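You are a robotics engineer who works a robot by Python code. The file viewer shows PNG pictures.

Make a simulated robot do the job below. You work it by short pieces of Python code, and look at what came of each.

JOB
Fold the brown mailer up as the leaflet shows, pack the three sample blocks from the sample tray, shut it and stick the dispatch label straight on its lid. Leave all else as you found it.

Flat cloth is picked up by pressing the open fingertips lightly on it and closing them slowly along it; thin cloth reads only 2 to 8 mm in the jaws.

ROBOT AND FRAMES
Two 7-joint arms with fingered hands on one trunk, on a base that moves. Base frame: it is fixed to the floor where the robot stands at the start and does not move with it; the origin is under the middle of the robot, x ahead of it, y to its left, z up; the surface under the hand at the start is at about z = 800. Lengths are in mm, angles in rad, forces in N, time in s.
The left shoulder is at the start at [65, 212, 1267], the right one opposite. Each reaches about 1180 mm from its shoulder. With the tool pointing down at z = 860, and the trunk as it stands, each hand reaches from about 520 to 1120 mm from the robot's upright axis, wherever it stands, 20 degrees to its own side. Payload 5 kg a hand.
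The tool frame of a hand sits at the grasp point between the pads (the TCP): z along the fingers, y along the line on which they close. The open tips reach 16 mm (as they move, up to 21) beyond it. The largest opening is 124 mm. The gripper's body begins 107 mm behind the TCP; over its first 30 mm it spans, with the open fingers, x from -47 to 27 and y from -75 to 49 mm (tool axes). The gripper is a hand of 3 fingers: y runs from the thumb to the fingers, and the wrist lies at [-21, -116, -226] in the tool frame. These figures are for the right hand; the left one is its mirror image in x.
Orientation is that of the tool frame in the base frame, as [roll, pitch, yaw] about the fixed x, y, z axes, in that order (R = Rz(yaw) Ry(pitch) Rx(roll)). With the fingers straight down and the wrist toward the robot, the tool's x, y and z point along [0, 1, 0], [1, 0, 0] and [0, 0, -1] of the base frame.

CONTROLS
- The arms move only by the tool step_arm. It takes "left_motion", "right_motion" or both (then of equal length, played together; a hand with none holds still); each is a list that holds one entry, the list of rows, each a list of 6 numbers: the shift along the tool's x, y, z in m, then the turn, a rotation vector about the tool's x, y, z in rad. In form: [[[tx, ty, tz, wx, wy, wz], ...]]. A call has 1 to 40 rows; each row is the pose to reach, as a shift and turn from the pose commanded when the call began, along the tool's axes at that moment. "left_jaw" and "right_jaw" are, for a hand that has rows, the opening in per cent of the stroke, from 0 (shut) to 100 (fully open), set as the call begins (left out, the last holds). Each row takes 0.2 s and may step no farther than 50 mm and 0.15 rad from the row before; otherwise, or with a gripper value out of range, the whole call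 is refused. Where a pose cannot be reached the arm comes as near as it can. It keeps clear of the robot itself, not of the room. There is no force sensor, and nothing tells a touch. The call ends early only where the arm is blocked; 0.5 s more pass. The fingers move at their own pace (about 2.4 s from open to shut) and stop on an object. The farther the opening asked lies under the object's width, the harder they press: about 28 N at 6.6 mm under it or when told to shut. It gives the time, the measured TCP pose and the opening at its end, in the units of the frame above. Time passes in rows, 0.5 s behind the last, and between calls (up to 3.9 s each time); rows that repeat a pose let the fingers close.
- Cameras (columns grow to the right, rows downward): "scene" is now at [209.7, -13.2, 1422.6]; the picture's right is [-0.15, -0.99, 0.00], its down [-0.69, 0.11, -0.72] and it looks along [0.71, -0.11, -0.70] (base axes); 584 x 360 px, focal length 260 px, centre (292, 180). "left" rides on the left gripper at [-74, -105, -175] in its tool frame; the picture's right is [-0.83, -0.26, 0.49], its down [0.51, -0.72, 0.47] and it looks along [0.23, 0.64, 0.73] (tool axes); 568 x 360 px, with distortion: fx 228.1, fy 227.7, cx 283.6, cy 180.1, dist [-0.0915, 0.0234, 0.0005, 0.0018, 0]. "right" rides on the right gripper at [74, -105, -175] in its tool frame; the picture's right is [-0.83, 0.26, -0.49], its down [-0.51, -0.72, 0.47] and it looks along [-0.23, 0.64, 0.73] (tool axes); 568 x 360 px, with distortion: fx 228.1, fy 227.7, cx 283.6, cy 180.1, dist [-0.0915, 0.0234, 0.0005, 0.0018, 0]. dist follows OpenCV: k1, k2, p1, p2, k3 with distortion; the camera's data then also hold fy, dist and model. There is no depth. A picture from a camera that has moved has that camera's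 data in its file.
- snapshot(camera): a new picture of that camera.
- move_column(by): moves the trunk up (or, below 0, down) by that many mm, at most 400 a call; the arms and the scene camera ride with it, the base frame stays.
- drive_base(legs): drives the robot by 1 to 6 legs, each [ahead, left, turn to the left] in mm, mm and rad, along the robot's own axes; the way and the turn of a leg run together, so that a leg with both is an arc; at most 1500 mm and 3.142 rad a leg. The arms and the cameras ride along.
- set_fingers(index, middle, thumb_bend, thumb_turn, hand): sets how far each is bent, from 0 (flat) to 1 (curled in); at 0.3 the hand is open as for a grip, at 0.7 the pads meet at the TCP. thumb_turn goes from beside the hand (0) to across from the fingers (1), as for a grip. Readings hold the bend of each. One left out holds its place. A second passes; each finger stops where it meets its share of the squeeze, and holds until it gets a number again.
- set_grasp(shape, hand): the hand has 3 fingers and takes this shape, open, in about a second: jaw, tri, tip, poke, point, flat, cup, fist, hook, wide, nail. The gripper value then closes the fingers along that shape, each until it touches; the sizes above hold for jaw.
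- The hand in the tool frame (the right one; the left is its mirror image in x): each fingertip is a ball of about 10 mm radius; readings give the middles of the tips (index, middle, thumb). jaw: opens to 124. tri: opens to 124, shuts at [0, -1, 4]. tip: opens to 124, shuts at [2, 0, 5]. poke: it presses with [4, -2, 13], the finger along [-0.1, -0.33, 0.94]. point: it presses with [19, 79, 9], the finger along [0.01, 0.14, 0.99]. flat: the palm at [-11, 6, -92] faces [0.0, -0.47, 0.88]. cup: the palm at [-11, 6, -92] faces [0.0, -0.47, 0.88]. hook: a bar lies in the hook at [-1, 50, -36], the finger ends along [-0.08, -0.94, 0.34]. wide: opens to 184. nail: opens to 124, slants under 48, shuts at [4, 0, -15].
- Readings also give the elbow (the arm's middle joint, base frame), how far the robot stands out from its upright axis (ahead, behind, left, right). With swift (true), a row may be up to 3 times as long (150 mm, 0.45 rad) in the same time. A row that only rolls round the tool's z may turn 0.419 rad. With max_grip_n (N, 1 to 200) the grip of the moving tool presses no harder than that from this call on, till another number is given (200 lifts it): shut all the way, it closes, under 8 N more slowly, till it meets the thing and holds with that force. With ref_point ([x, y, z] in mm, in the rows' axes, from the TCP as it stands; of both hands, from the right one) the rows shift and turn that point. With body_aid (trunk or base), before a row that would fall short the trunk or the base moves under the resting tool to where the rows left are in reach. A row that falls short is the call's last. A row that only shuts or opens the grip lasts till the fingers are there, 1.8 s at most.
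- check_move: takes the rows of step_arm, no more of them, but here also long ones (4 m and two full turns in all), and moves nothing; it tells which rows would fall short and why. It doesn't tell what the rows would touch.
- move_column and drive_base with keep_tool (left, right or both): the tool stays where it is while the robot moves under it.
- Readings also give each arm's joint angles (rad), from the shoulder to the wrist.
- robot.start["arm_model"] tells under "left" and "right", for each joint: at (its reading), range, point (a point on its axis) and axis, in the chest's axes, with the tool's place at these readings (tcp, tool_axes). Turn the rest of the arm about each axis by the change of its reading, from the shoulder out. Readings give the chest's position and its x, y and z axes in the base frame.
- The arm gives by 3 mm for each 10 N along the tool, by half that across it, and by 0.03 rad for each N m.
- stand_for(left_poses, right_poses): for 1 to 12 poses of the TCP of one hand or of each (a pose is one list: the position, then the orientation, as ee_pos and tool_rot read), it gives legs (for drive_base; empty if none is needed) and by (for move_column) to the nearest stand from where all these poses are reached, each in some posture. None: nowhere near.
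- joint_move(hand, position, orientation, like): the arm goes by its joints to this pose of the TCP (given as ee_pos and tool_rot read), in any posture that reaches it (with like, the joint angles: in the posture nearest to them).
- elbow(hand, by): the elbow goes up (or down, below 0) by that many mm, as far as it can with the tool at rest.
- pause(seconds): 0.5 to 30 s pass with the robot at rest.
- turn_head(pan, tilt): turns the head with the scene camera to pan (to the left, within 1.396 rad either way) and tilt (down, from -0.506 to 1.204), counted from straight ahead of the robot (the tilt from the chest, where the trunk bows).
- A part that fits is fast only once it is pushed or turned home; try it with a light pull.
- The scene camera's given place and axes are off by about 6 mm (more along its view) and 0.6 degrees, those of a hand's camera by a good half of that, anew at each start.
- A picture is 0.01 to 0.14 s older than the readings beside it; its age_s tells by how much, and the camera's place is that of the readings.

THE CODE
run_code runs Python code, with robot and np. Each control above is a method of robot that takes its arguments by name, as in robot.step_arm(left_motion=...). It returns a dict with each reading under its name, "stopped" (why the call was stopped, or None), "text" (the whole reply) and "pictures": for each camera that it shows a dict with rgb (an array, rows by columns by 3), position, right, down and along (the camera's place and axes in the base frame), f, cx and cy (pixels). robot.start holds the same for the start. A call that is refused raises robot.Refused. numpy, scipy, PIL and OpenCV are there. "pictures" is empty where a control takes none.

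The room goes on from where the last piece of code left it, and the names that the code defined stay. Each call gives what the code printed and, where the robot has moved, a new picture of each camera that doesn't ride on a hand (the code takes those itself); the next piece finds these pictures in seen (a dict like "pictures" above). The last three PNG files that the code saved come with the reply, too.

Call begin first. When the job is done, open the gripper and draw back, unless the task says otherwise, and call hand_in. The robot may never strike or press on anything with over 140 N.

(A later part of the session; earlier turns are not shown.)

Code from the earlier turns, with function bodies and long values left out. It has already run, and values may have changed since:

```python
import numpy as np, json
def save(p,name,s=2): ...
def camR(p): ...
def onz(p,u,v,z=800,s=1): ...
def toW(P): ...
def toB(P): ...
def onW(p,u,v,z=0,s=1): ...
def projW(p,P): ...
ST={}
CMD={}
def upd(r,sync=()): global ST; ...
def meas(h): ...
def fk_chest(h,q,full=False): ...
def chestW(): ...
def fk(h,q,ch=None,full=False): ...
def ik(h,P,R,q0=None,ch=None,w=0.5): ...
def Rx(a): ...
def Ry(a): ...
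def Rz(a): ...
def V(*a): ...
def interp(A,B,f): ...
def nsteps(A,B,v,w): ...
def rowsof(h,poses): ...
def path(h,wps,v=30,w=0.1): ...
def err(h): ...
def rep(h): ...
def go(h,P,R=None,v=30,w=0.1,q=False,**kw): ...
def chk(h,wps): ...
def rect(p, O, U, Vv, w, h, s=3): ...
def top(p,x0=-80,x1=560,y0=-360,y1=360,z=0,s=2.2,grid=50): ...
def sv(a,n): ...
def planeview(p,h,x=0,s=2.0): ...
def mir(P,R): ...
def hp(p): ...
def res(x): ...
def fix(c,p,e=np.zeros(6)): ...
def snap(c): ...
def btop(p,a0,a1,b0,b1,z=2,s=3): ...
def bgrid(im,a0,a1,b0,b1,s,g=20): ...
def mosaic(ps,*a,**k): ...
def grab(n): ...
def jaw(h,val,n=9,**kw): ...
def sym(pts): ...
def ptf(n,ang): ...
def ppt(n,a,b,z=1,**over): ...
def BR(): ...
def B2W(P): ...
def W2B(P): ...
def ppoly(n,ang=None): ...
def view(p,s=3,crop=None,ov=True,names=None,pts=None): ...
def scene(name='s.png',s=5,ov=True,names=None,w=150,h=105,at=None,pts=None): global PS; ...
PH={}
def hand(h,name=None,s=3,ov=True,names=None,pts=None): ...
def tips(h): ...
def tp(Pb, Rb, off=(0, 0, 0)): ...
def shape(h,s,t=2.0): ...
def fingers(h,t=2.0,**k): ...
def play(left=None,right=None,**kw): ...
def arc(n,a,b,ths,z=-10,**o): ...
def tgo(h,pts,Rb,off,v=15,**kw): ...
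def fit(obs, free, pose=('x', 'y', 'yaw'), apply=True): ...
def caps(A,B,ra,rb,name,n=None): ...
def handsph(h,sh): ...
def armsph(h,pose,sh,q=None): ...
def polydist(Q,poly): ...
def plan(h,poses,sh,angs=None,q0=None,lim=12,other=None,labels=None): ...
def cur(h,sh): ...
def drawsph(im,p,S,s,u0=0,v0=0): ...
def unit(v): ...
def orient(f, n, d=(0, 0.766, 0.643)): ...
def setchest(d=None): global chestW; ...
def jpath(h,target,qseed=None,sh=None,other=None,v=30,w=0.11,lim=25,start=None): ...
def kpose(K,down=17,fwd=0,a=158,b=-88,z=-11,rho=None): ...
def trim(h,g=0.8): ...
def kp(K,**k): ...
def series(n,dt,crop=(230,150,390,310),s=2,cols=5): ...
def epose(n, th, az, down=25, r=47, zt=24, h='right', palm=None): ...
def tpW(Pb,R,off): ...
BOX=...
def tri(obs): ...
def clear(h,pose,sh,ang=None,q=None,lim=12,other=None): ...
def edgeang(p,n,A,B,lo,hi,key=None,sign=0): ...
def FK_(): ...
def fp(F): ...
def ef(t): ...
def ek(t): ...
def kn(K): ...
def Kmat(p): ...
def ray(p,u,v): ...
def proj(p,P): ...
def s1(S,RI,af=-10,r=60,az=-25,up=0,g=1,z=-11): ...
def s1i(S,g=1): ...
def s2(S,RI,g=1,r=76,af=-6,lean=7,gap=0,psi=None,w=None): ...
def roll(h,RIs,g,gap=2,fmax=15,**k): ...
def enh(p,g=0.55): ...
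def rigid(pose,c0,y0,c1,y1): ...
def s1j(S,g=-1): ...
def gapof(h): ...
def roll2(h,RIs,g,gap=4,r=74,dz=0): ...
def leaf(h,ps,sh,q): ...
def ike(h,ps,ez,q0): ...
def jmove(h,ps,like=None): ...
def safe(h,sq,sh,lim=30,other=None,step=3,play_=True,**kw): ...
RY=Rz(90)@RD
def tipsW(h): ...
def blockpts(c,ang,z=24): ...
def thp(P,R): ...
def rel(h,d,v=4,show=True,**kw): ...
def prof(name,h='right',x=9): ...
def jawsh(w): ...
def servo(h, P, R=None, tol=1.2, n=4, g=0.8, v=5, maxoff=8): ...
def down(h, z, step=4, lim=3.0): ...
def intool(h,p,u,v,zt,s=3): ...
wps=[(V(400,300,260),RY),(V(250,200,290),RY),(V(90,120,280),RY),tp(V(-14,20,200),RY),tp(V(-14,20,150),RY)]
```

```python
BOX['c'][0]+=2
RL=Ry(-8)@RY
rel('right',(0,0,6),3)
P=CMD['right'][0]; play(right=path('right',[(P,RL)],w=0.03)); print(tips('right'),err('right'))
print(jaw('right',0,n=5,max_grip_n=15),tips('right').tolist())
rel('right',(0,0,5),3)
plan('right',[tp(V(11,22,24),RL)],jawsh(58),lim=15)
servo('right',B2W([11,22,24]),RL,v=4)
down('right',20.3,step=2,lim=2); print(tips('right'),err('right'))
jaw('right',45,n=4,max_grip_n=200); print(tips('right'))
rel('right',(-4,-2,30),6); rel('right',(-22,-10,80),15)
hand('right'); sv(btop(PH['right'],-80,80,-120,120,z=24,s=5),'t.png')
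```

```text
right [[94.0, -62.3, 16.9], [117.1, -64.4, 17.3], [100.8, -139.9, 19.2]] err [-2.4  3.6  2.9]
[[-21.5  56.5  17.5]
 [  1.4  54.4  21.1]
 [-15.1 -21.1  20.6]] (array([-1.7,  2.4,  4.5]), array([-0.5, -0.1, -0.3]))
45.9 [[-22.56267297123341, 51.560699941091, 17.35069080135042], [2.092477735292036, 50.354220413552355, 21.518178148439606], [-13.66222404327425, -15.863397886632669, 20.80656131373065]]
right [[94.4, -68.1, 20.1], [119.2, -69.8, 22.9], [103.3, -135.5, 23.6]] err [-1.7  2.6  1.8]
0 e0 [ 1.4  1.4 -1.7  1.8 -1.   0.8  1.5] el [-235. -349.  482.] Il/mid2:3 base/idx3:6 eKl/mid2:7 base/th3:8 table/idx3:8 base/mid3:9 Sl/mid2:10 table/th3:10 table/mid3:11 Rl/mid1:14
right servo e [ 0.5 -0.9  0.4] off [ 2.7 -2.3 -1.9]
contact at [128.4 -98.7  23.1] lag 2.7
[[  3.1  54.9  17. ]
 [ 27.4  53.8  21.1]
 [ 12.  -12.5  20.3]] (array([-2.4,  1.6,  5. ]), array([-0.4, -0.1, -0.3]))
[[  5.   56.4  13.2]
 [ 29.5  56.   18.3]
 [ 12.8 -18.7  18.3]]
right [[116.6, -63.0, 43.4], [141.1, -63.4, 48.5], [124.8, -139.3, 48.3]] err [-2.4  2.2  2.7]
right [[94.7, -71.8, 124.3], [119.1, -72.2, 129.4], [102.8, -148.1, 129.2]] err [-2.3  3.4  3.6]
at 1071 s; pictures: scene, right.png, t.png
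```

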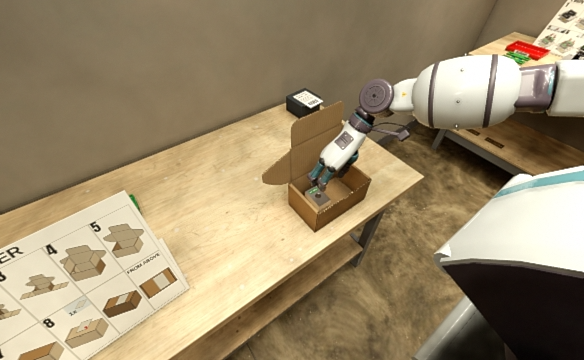

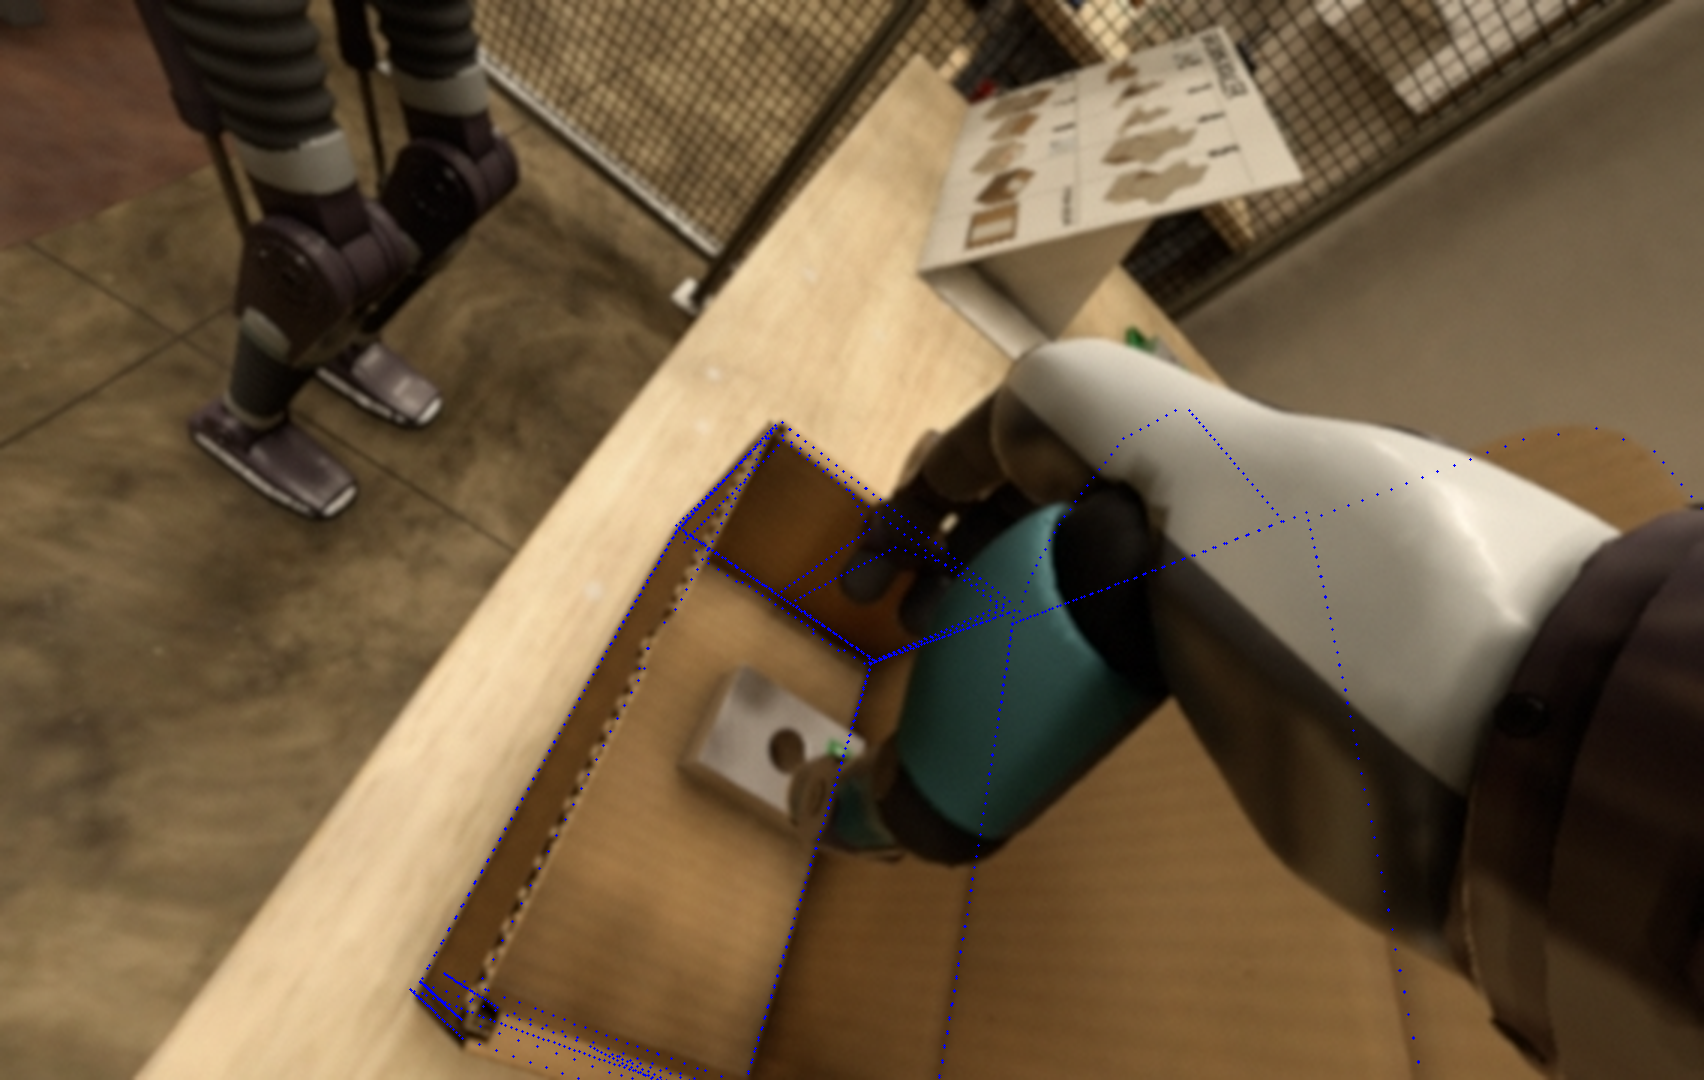

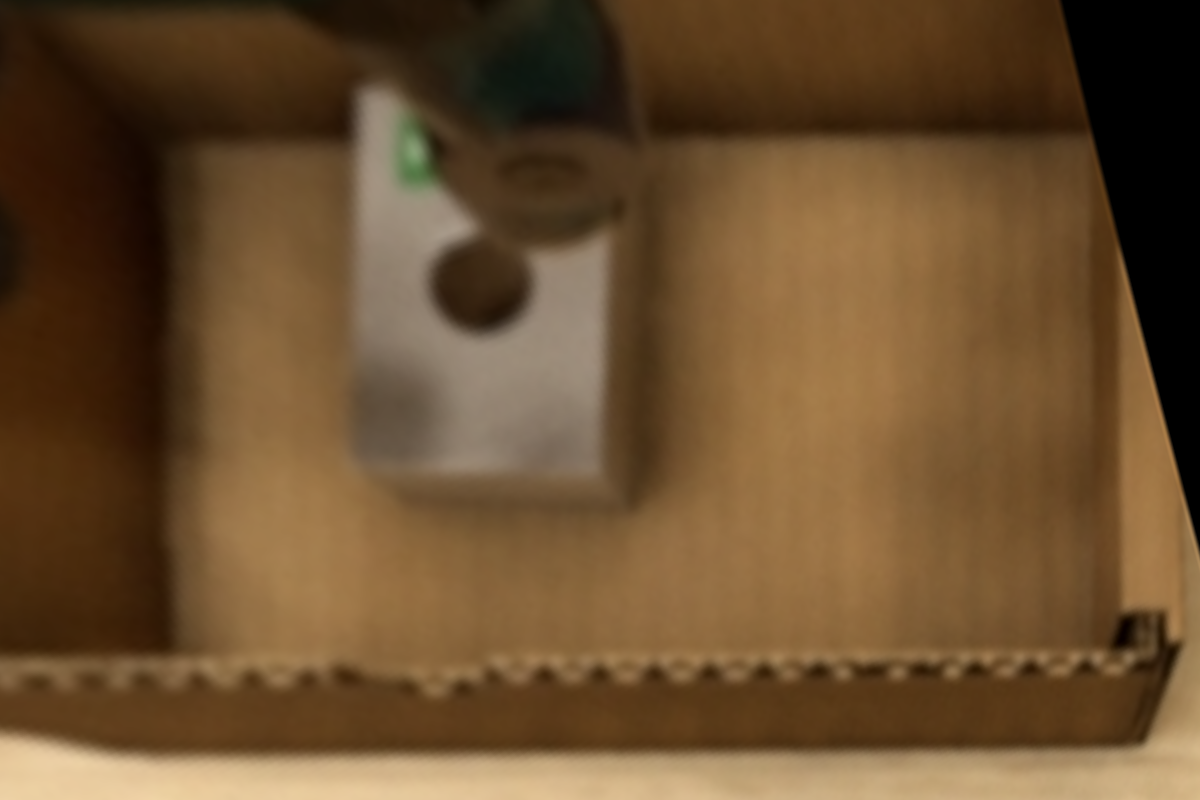

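```python
jaw('right',4,n=7); print(ST['right_fingertips'])
plan('right',[tp(V(7,b,z),RL) for b,z in ((-38,130),(-38,70),(-38,20),(2,20))],jawsh(4),lim=15)
go('right',*tp(V(7,-38,120),RL),v=15); go('right',*tp(V(7,-38,50),RL),v=12); servo('right',B2W([7,-38,34]),RL)
down('right',21,step=3,lim=2.5); print(tips('right'))
for i in range(3): rel('right',(0,10,0),3,show=False); print(tips('right').round().tolist(),err('right')[0])
hand('right'); sv(btop(PH['right'],-80,80,-120,120,z=24,s=5),'t.png')
```

```text
[[7.8, 12.3, 5.5], [-15.9, 12.4, 4.7], [0.1, -13.0, 4.1]]
0 e0 [ 1.6  1.5 -1.7  1.8 -1.   1.   1.5] el [-290. -361.  517.] 
1 e0 [ 1.5  1.5 -1.7  1.7 -0.9  0.9  1.4] el [-269. -357.  504.] 
2 e0 [ 1.4  1.4 -1.7  1.7 -0.9  0.8  1.3] el [-248. -352.  489.] base/idx3:2 base/th3:3 table/idx3:4 base/mid3:5 table/th3:5 table/mid3:7 Ir/th1:9 Rr/th1:9 eFr/th1:13
3 e0 [ 1.5  1.4 -1.8  1.8 -1.   0.8  1.4] el [-240. -350.  486.] base/idx3:2 base/th3:3 table/idx3:4 base/mid3:5 table/th3:5 table/mid3:7
right P [ 122.2 -155.4  122.9] err [-1.8  2.6  2.9] [-0.4 -0.1 -0.2] w 4.4 q [1.552, 1.539, -1.655, 1.819, -0.983, 0.972, 1.501]
right P [ 120.4 -155.5   53. ] err [-3.6  2.5  3. ] [-0.5 -0.1 -0.3] w 4.4 q [1.452, 1.478, -1.688, 1.745, -0.948, 0.869, 1.396]
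right servo e [-1.2  0.6  0.2] off [ 1.5 -2.2 -3.2]
[[ -1.9 -25.6  15.6]
 [ 23.1 -24.3  18.3]
 [  6.2 -50.3  17.4]]
[[-1.0, -16.0, 16.0], [23.0, -15.0, 19.0], [7.0, -40.0, 18.0]] [-1.8  3.1  4.1]
[[-1.0, -6.0, 13.0], [23.0, -6.0, 17.0], [7.0, -32.0, 16.0]] [-1.8  1.7  2.1]
[[-1.0, 6.0, 14.0], [21.0, 4.0, 18.0], [6.0, -20.0, 17.0]] [-2.6  3.2  3.3]
at 1085 s; pictures: scene, right.png, t.png
```

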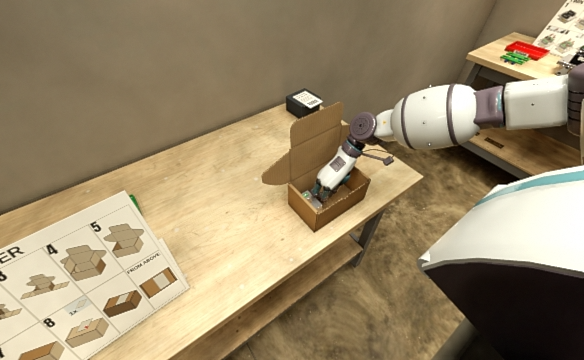

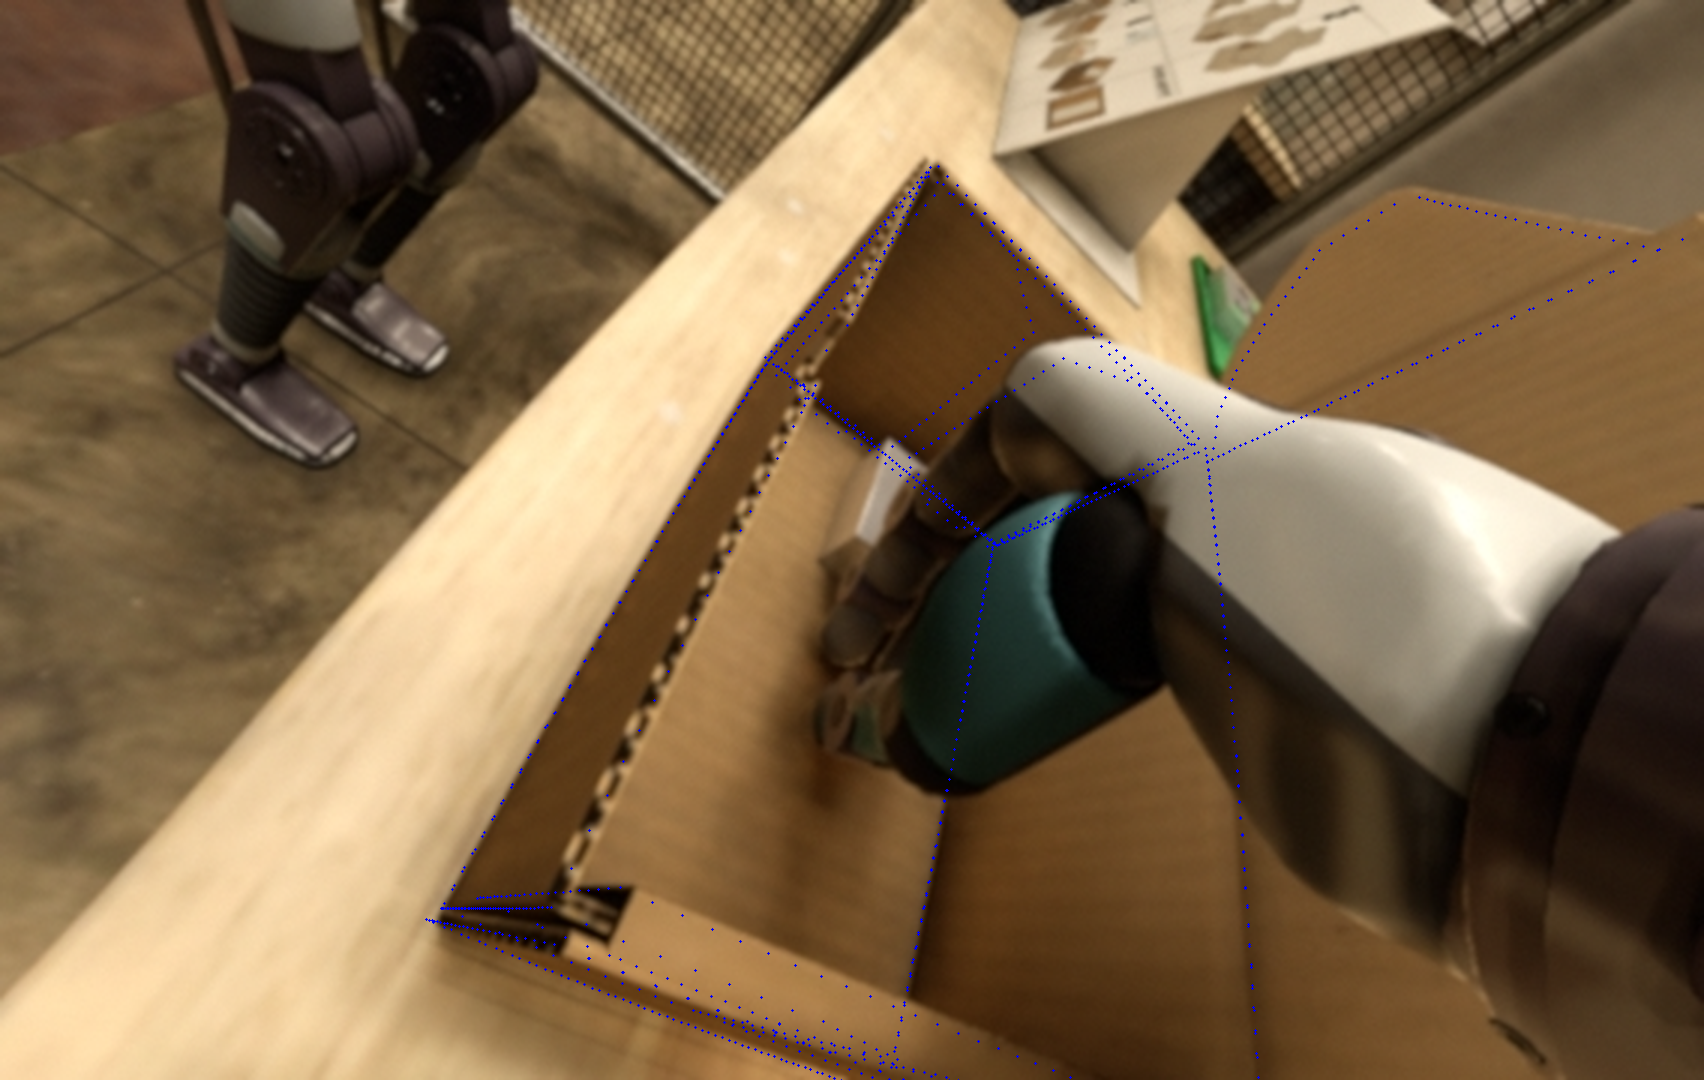

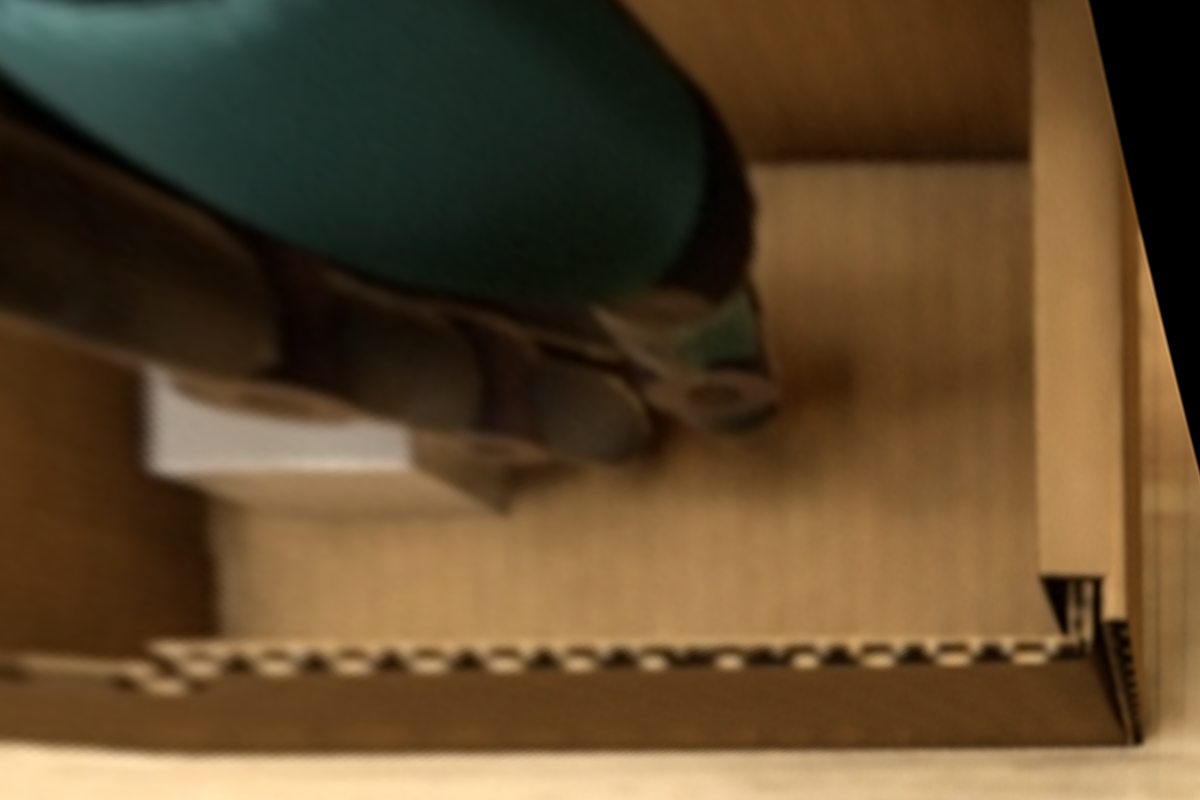

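```python
rel('right',(0,-12,3),4); rel('right',(-5,0,50),12); rel('right',(-25,20,90),20)
hand('right','r1.png'); sv(btop(PH['right'],-80,80,-120,120,z=24,s=5),'t.png')
wps=[(V(80,-60,240),RY),(V(90,120,280),RY),(V(250,200,290),RY),(V(400,300,220),RY),(V(463,397,90),RY)]
safe('right',path('right',wps,v=25),jawsh(20),lim=15,other=cur('left','shut'),right_jaw=14)
plan('right',[(V(463,y,18),RY) for y in (397,330,260,200,137)],jawsh(10),lim=50)
hand('right',ov=False)
```

```text
right [[115.7, -128.3, 17.8], [138.5, -128.6, 20.9], [123.8, -153.6, 20.4]] err [-2.1  1.6  3.8]
right [[111.3, -128.3, 65.8], [134.1, -128.6, 68.9], [119.4, -153.6, 68.4]] err [-1.4  1.7  1.8]
right [[86.4, -105.5, 156.0], [109.2, -105.8, 159.2], [94.5, -130.8, 158.6]] err [-1.4  4.5  2. ]
right P [461.9 398.4  86.3] err [-1.1  1.4 -3.7] [-0.4  0.1 -0.1] w 16.6 q [1.58, 0.213, -1.529, 0.824, -1.173, 1.042, 1.993]
elbow [112.  55. 405.]
0 e0 [ 1.5  0.2 -1.5  0.7 -1.2  1.   1.9] el [108.  85. 370.] table/idx3:3 table/mid3:3 table/th3:3
1 e0 [ 1.5  0.3 -1.5  0.8 -1.1  1.   1.8] el [101.  32. 370.] table/idx3:3 table/mid3:3 table/th3:3
2 e0 [ 1.5  0.4 -1.5  0.8 -1.1  1.1  1.8] el [ 90. -13. 371.] table/idx3:3 table/mid3:3 table/th3:3 T/fore:20
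3 e0 [ 1.5  0.4 -1.5  0.8 -1.1  1.1  1.7] el [ 80. -44. 372.] T/fore:-7 table/idx3:3 table/mid3:3 table/th3:3
4 e0 [ 1.5  0.5 -1.5  0.8 -1.1  1.2  1.6] el [ 71. -69. 374.] T/fore:-26 table/idx3:3 table/mid3:3 table/th3:3 L/fore:48
at 1097 s; pictures: scene, r1.png, t.png, right.png
```

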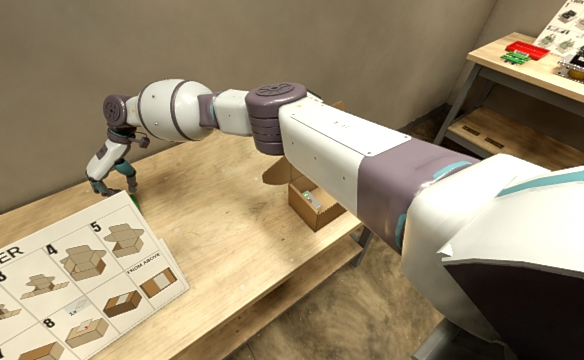

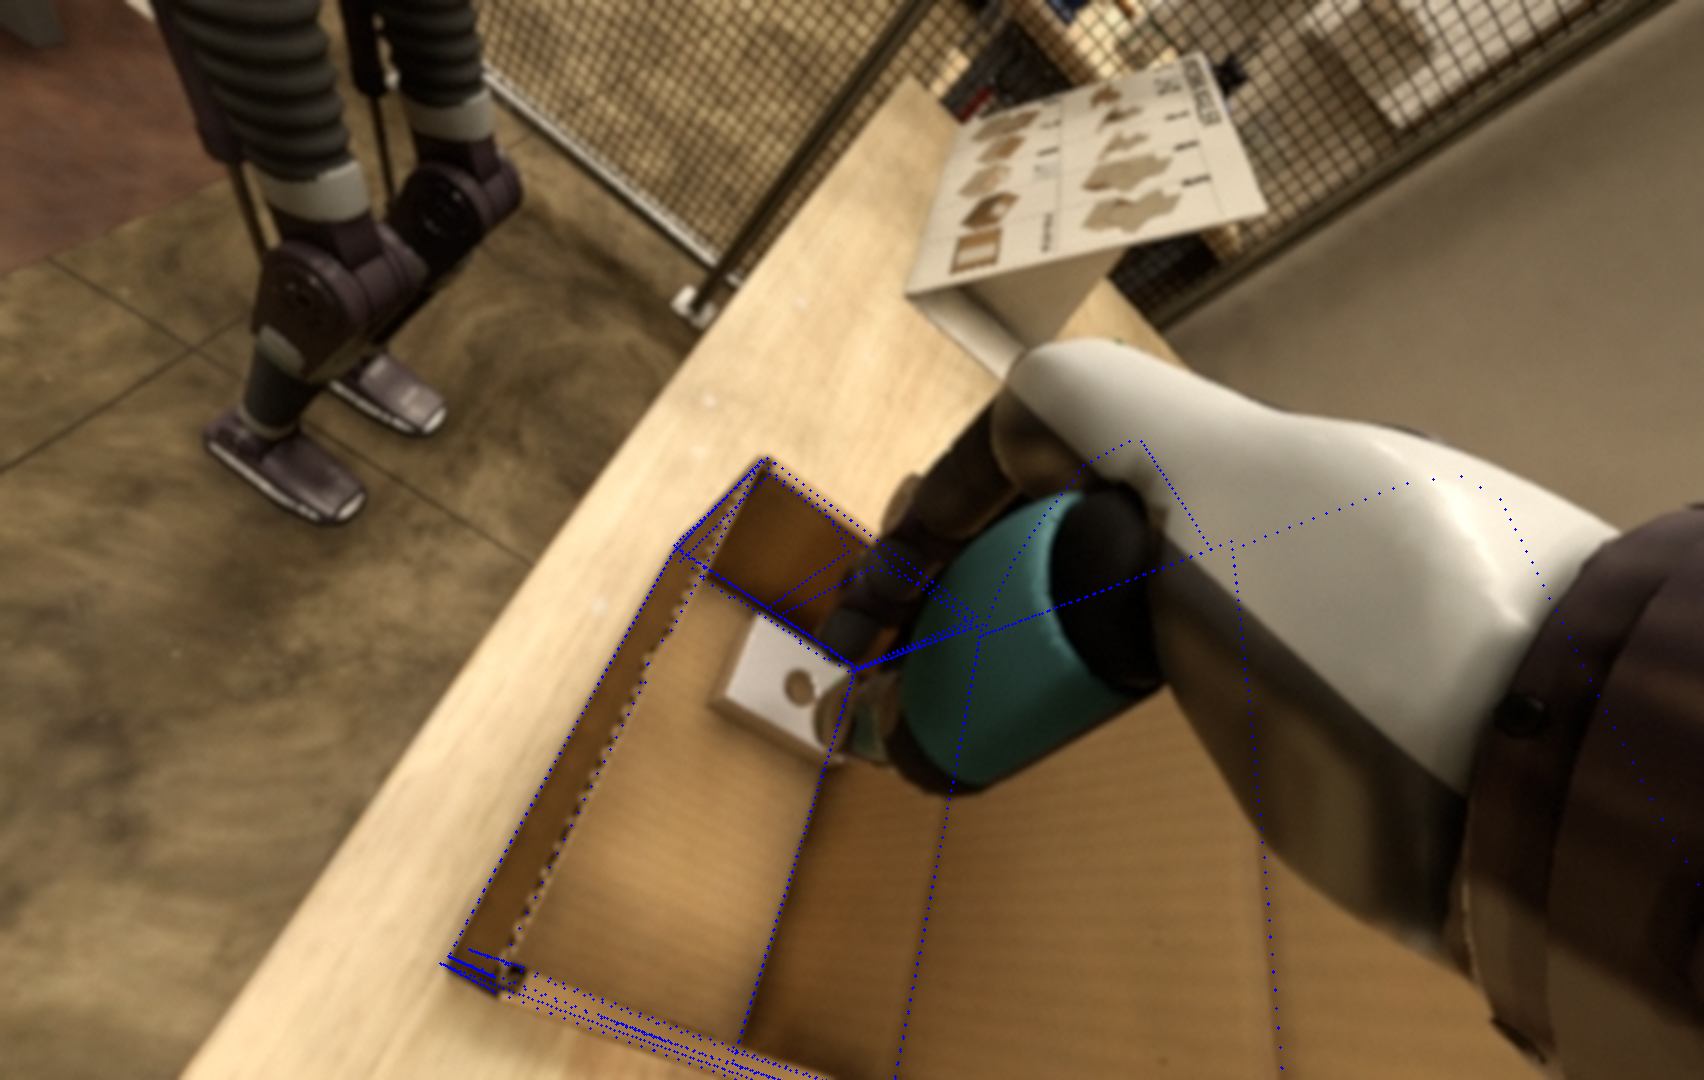

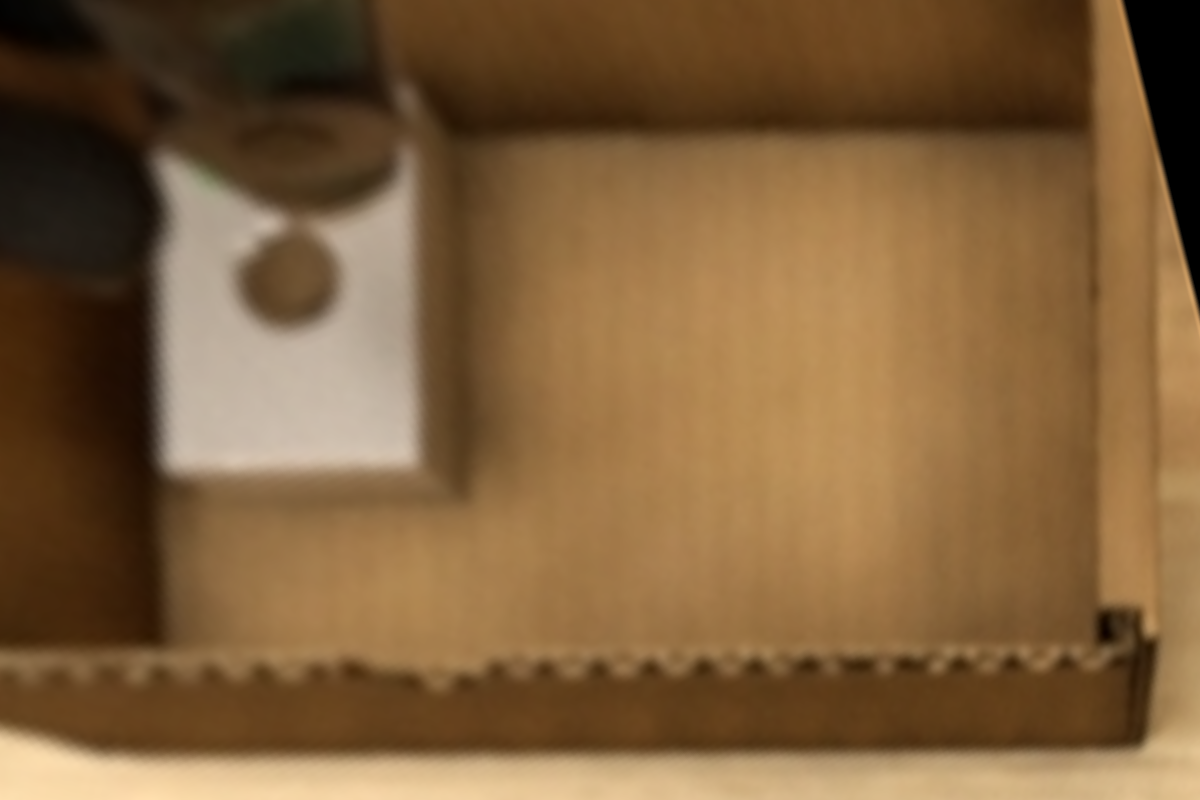

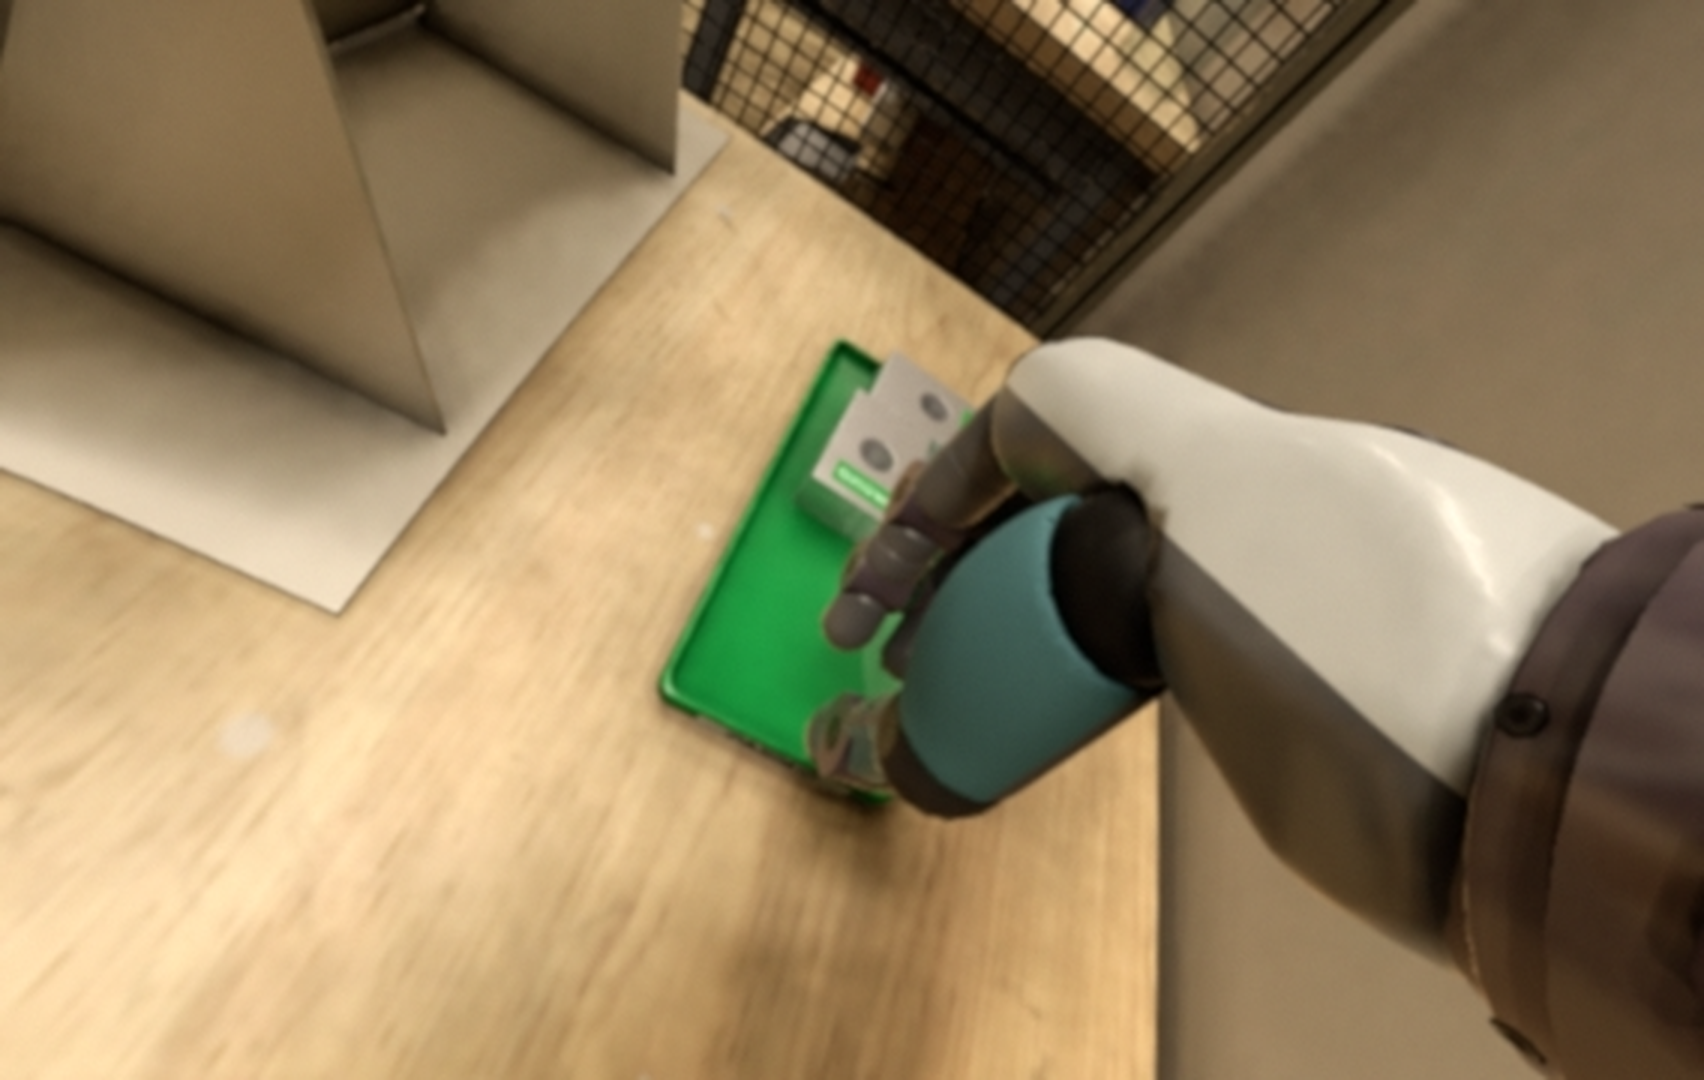

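```python
TR0=PH['right']; TRAY0=[onW(TR0,661,690,13,3),onW(TR0,840,341,13,3)]; print(np.round(TRAY0,1))
r=upd(robot.elbow(hand='right',by=90)); rep('right'); print(toW(ST['right_elbow']).round())
plan('right',[(V(463,y,18),RY) for y in (397,330,260,200,150)],jawsh(10),lim=70)
print(leaf('right',(V(463,397,18),RY),jawsh(10),ik('right',V(463,397,18),RY)[0]))
```

```text
[[415.2 394.4  13. ]
 [415.1 638.5  13. ]]
right P [461.3 397.   86.1] err [-1.7  0.  -3.9] [-0.4  0.  -0. ] w 16.6 q [1.826, 0.134, -2.208, 0.817, -0.401, 0.845, 1.745]
[132.  85. 496.]
0 e0 [ 1.7  0.1 -2.2  0.7 -0.4  0.9  1.7] el [127. 110. 441.] table/idx3:3 table/mid3:3 table/th3:3
1 e0 [ 1.7  0.2 -2.2  0.7 -0.4  0.9  1.6] el [125.  58. 451.] table/idx3:3 table/mid3:3 table/th3:3
2 e0 [ 1.7  0.3 -2.2  0.8 -0.4  0.9  1.5] el [118.  12. 455.] table/idx3:3 table/mid3:3 table/th3:3
3 e0 [ 1.7  0.4 -2.2  0.8 -0.4  0.9  1.5] el [110. -20. 456.] table/idx3:3 table/mid3:3 table/th3:3 T/fore:52
4 e0 [ 1.7  0.4 -2.2  0.8 -0.4  1.   1.4] el [102. -43. 454.] table/idx3:3 table/mid3:3 table/th3:3 T/fore:37
(91, 'fore')
at 1099 s; pictures: scene
```

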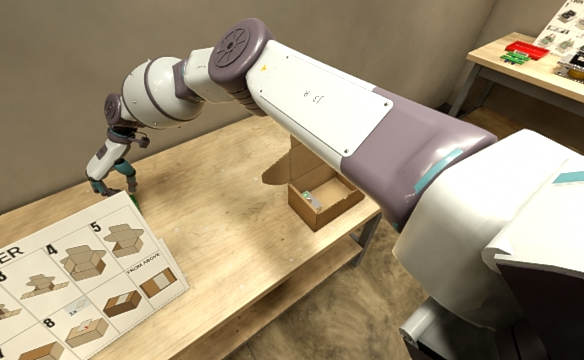

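```python
def now(h,sh,lim=40):
    q=np.array(ST[h+'_joint angles']); c=' '.join(x for x in clear(h,meas(h),sh,None,q,lim).split() if not x.startswith('table/') ); print(h,meas(h)[0].round(),'el',toW(ST[h+'_elbow']).round(),c); return c
go('right',V(463,395,55),RY,v=10); servo('right',V(463,395,34),RY)
down('right',16,step=3,lim=3); print(tipsW('right'),err('right'))
print(jaw('right',0,n=5,max_grip_n=10),tipsW('right').tolist())
TRGRIP=meas('right')
rel('right',(0,-20,0),4); hand('right',ov=False); now('right',jawsh(5))
```

```text
right P [464.2 397.9  52.7] err [ 1.2  2.9 -2.3] [-0.4  0.1 -0. ] w 16.6 q [1.763, 0.119, -2.168, 0.749, -0.442, 0.859, 1.724]
right servo e [ 0.3 -0.4 -1.8] off [ 1.3 -2.2  1.4]
contact at [462.  396.   19.7] lag 5.5
[[453.7 412.7  16.1]
 [477.7 414.3  15.5]
 [462.2 377.1  15.5]] (array([-2.3,  3.1,  2.3]), array([-0.1,  0.2, -0.1]))
1.5 [[454.0, 403.3, 15.3], [478.1, 403.6, 16.3], [462.6, 384.4, 16.7]]
right [[453.1, 386.6, 14.8], [477.2, 386.9, 15.8], [461.6, 367.8, 16.1]] err [-2.   6.2  2.2]
right [462. 379.  20.] el [129.  95. 443.]
at 1110 s; pictures: scene, right.png
```

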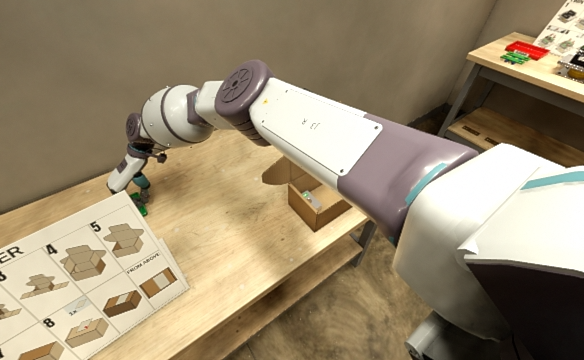

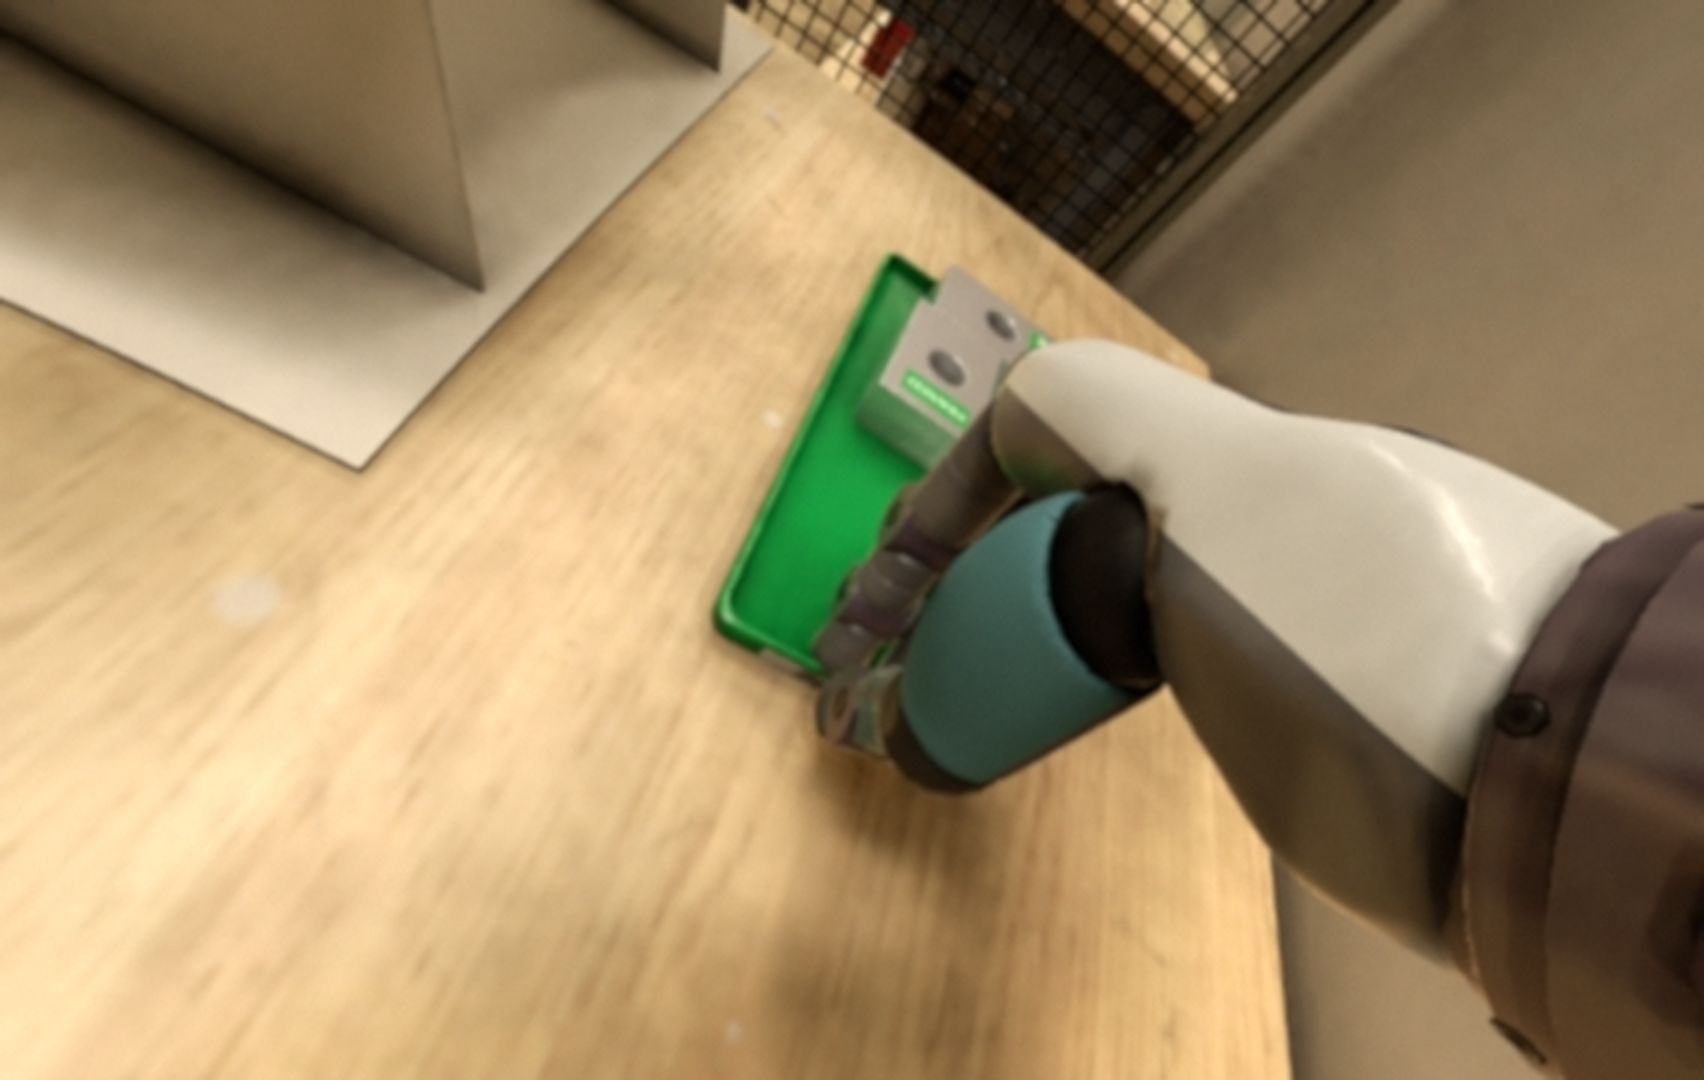

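```python
rel('right',(0,0,2),2)
for i in range(5):
    rel('right',(0,-39,0),6,show=False); c=now('right',jawsh(5),55); print(err('right')[0])
    if any(int(x.split(':')[-1])<35 for x in c.split()): break
hand('right',ov=False)
```

```text
right [[453.6, 384.9, 14.2], [477.7, 385.2, 15.2], [462.2, 366.0, 15.6]] err [-1.4  4.4 -0.4]
right [462. 335.  19.] el [125.  56. 448.] 
[-2.2  1.2 -0.7]
right [463. 298.  19.] el [121.  33. 446.] 
[-1.3  3.  -0.8]
right [463. 259.  19.] el [118.   9. 449.] 
[-1.6  2.9 -0.3]
right [462. 220.  20.] el [113. -15. 452.] 
[-2.2  2.8  0.9]
right [461. 180.  20.] el [103. -34. 452.] T/fore:42
[-3.1  2.2  0.6]
at 1119 s; pictures: scene, right.png
```

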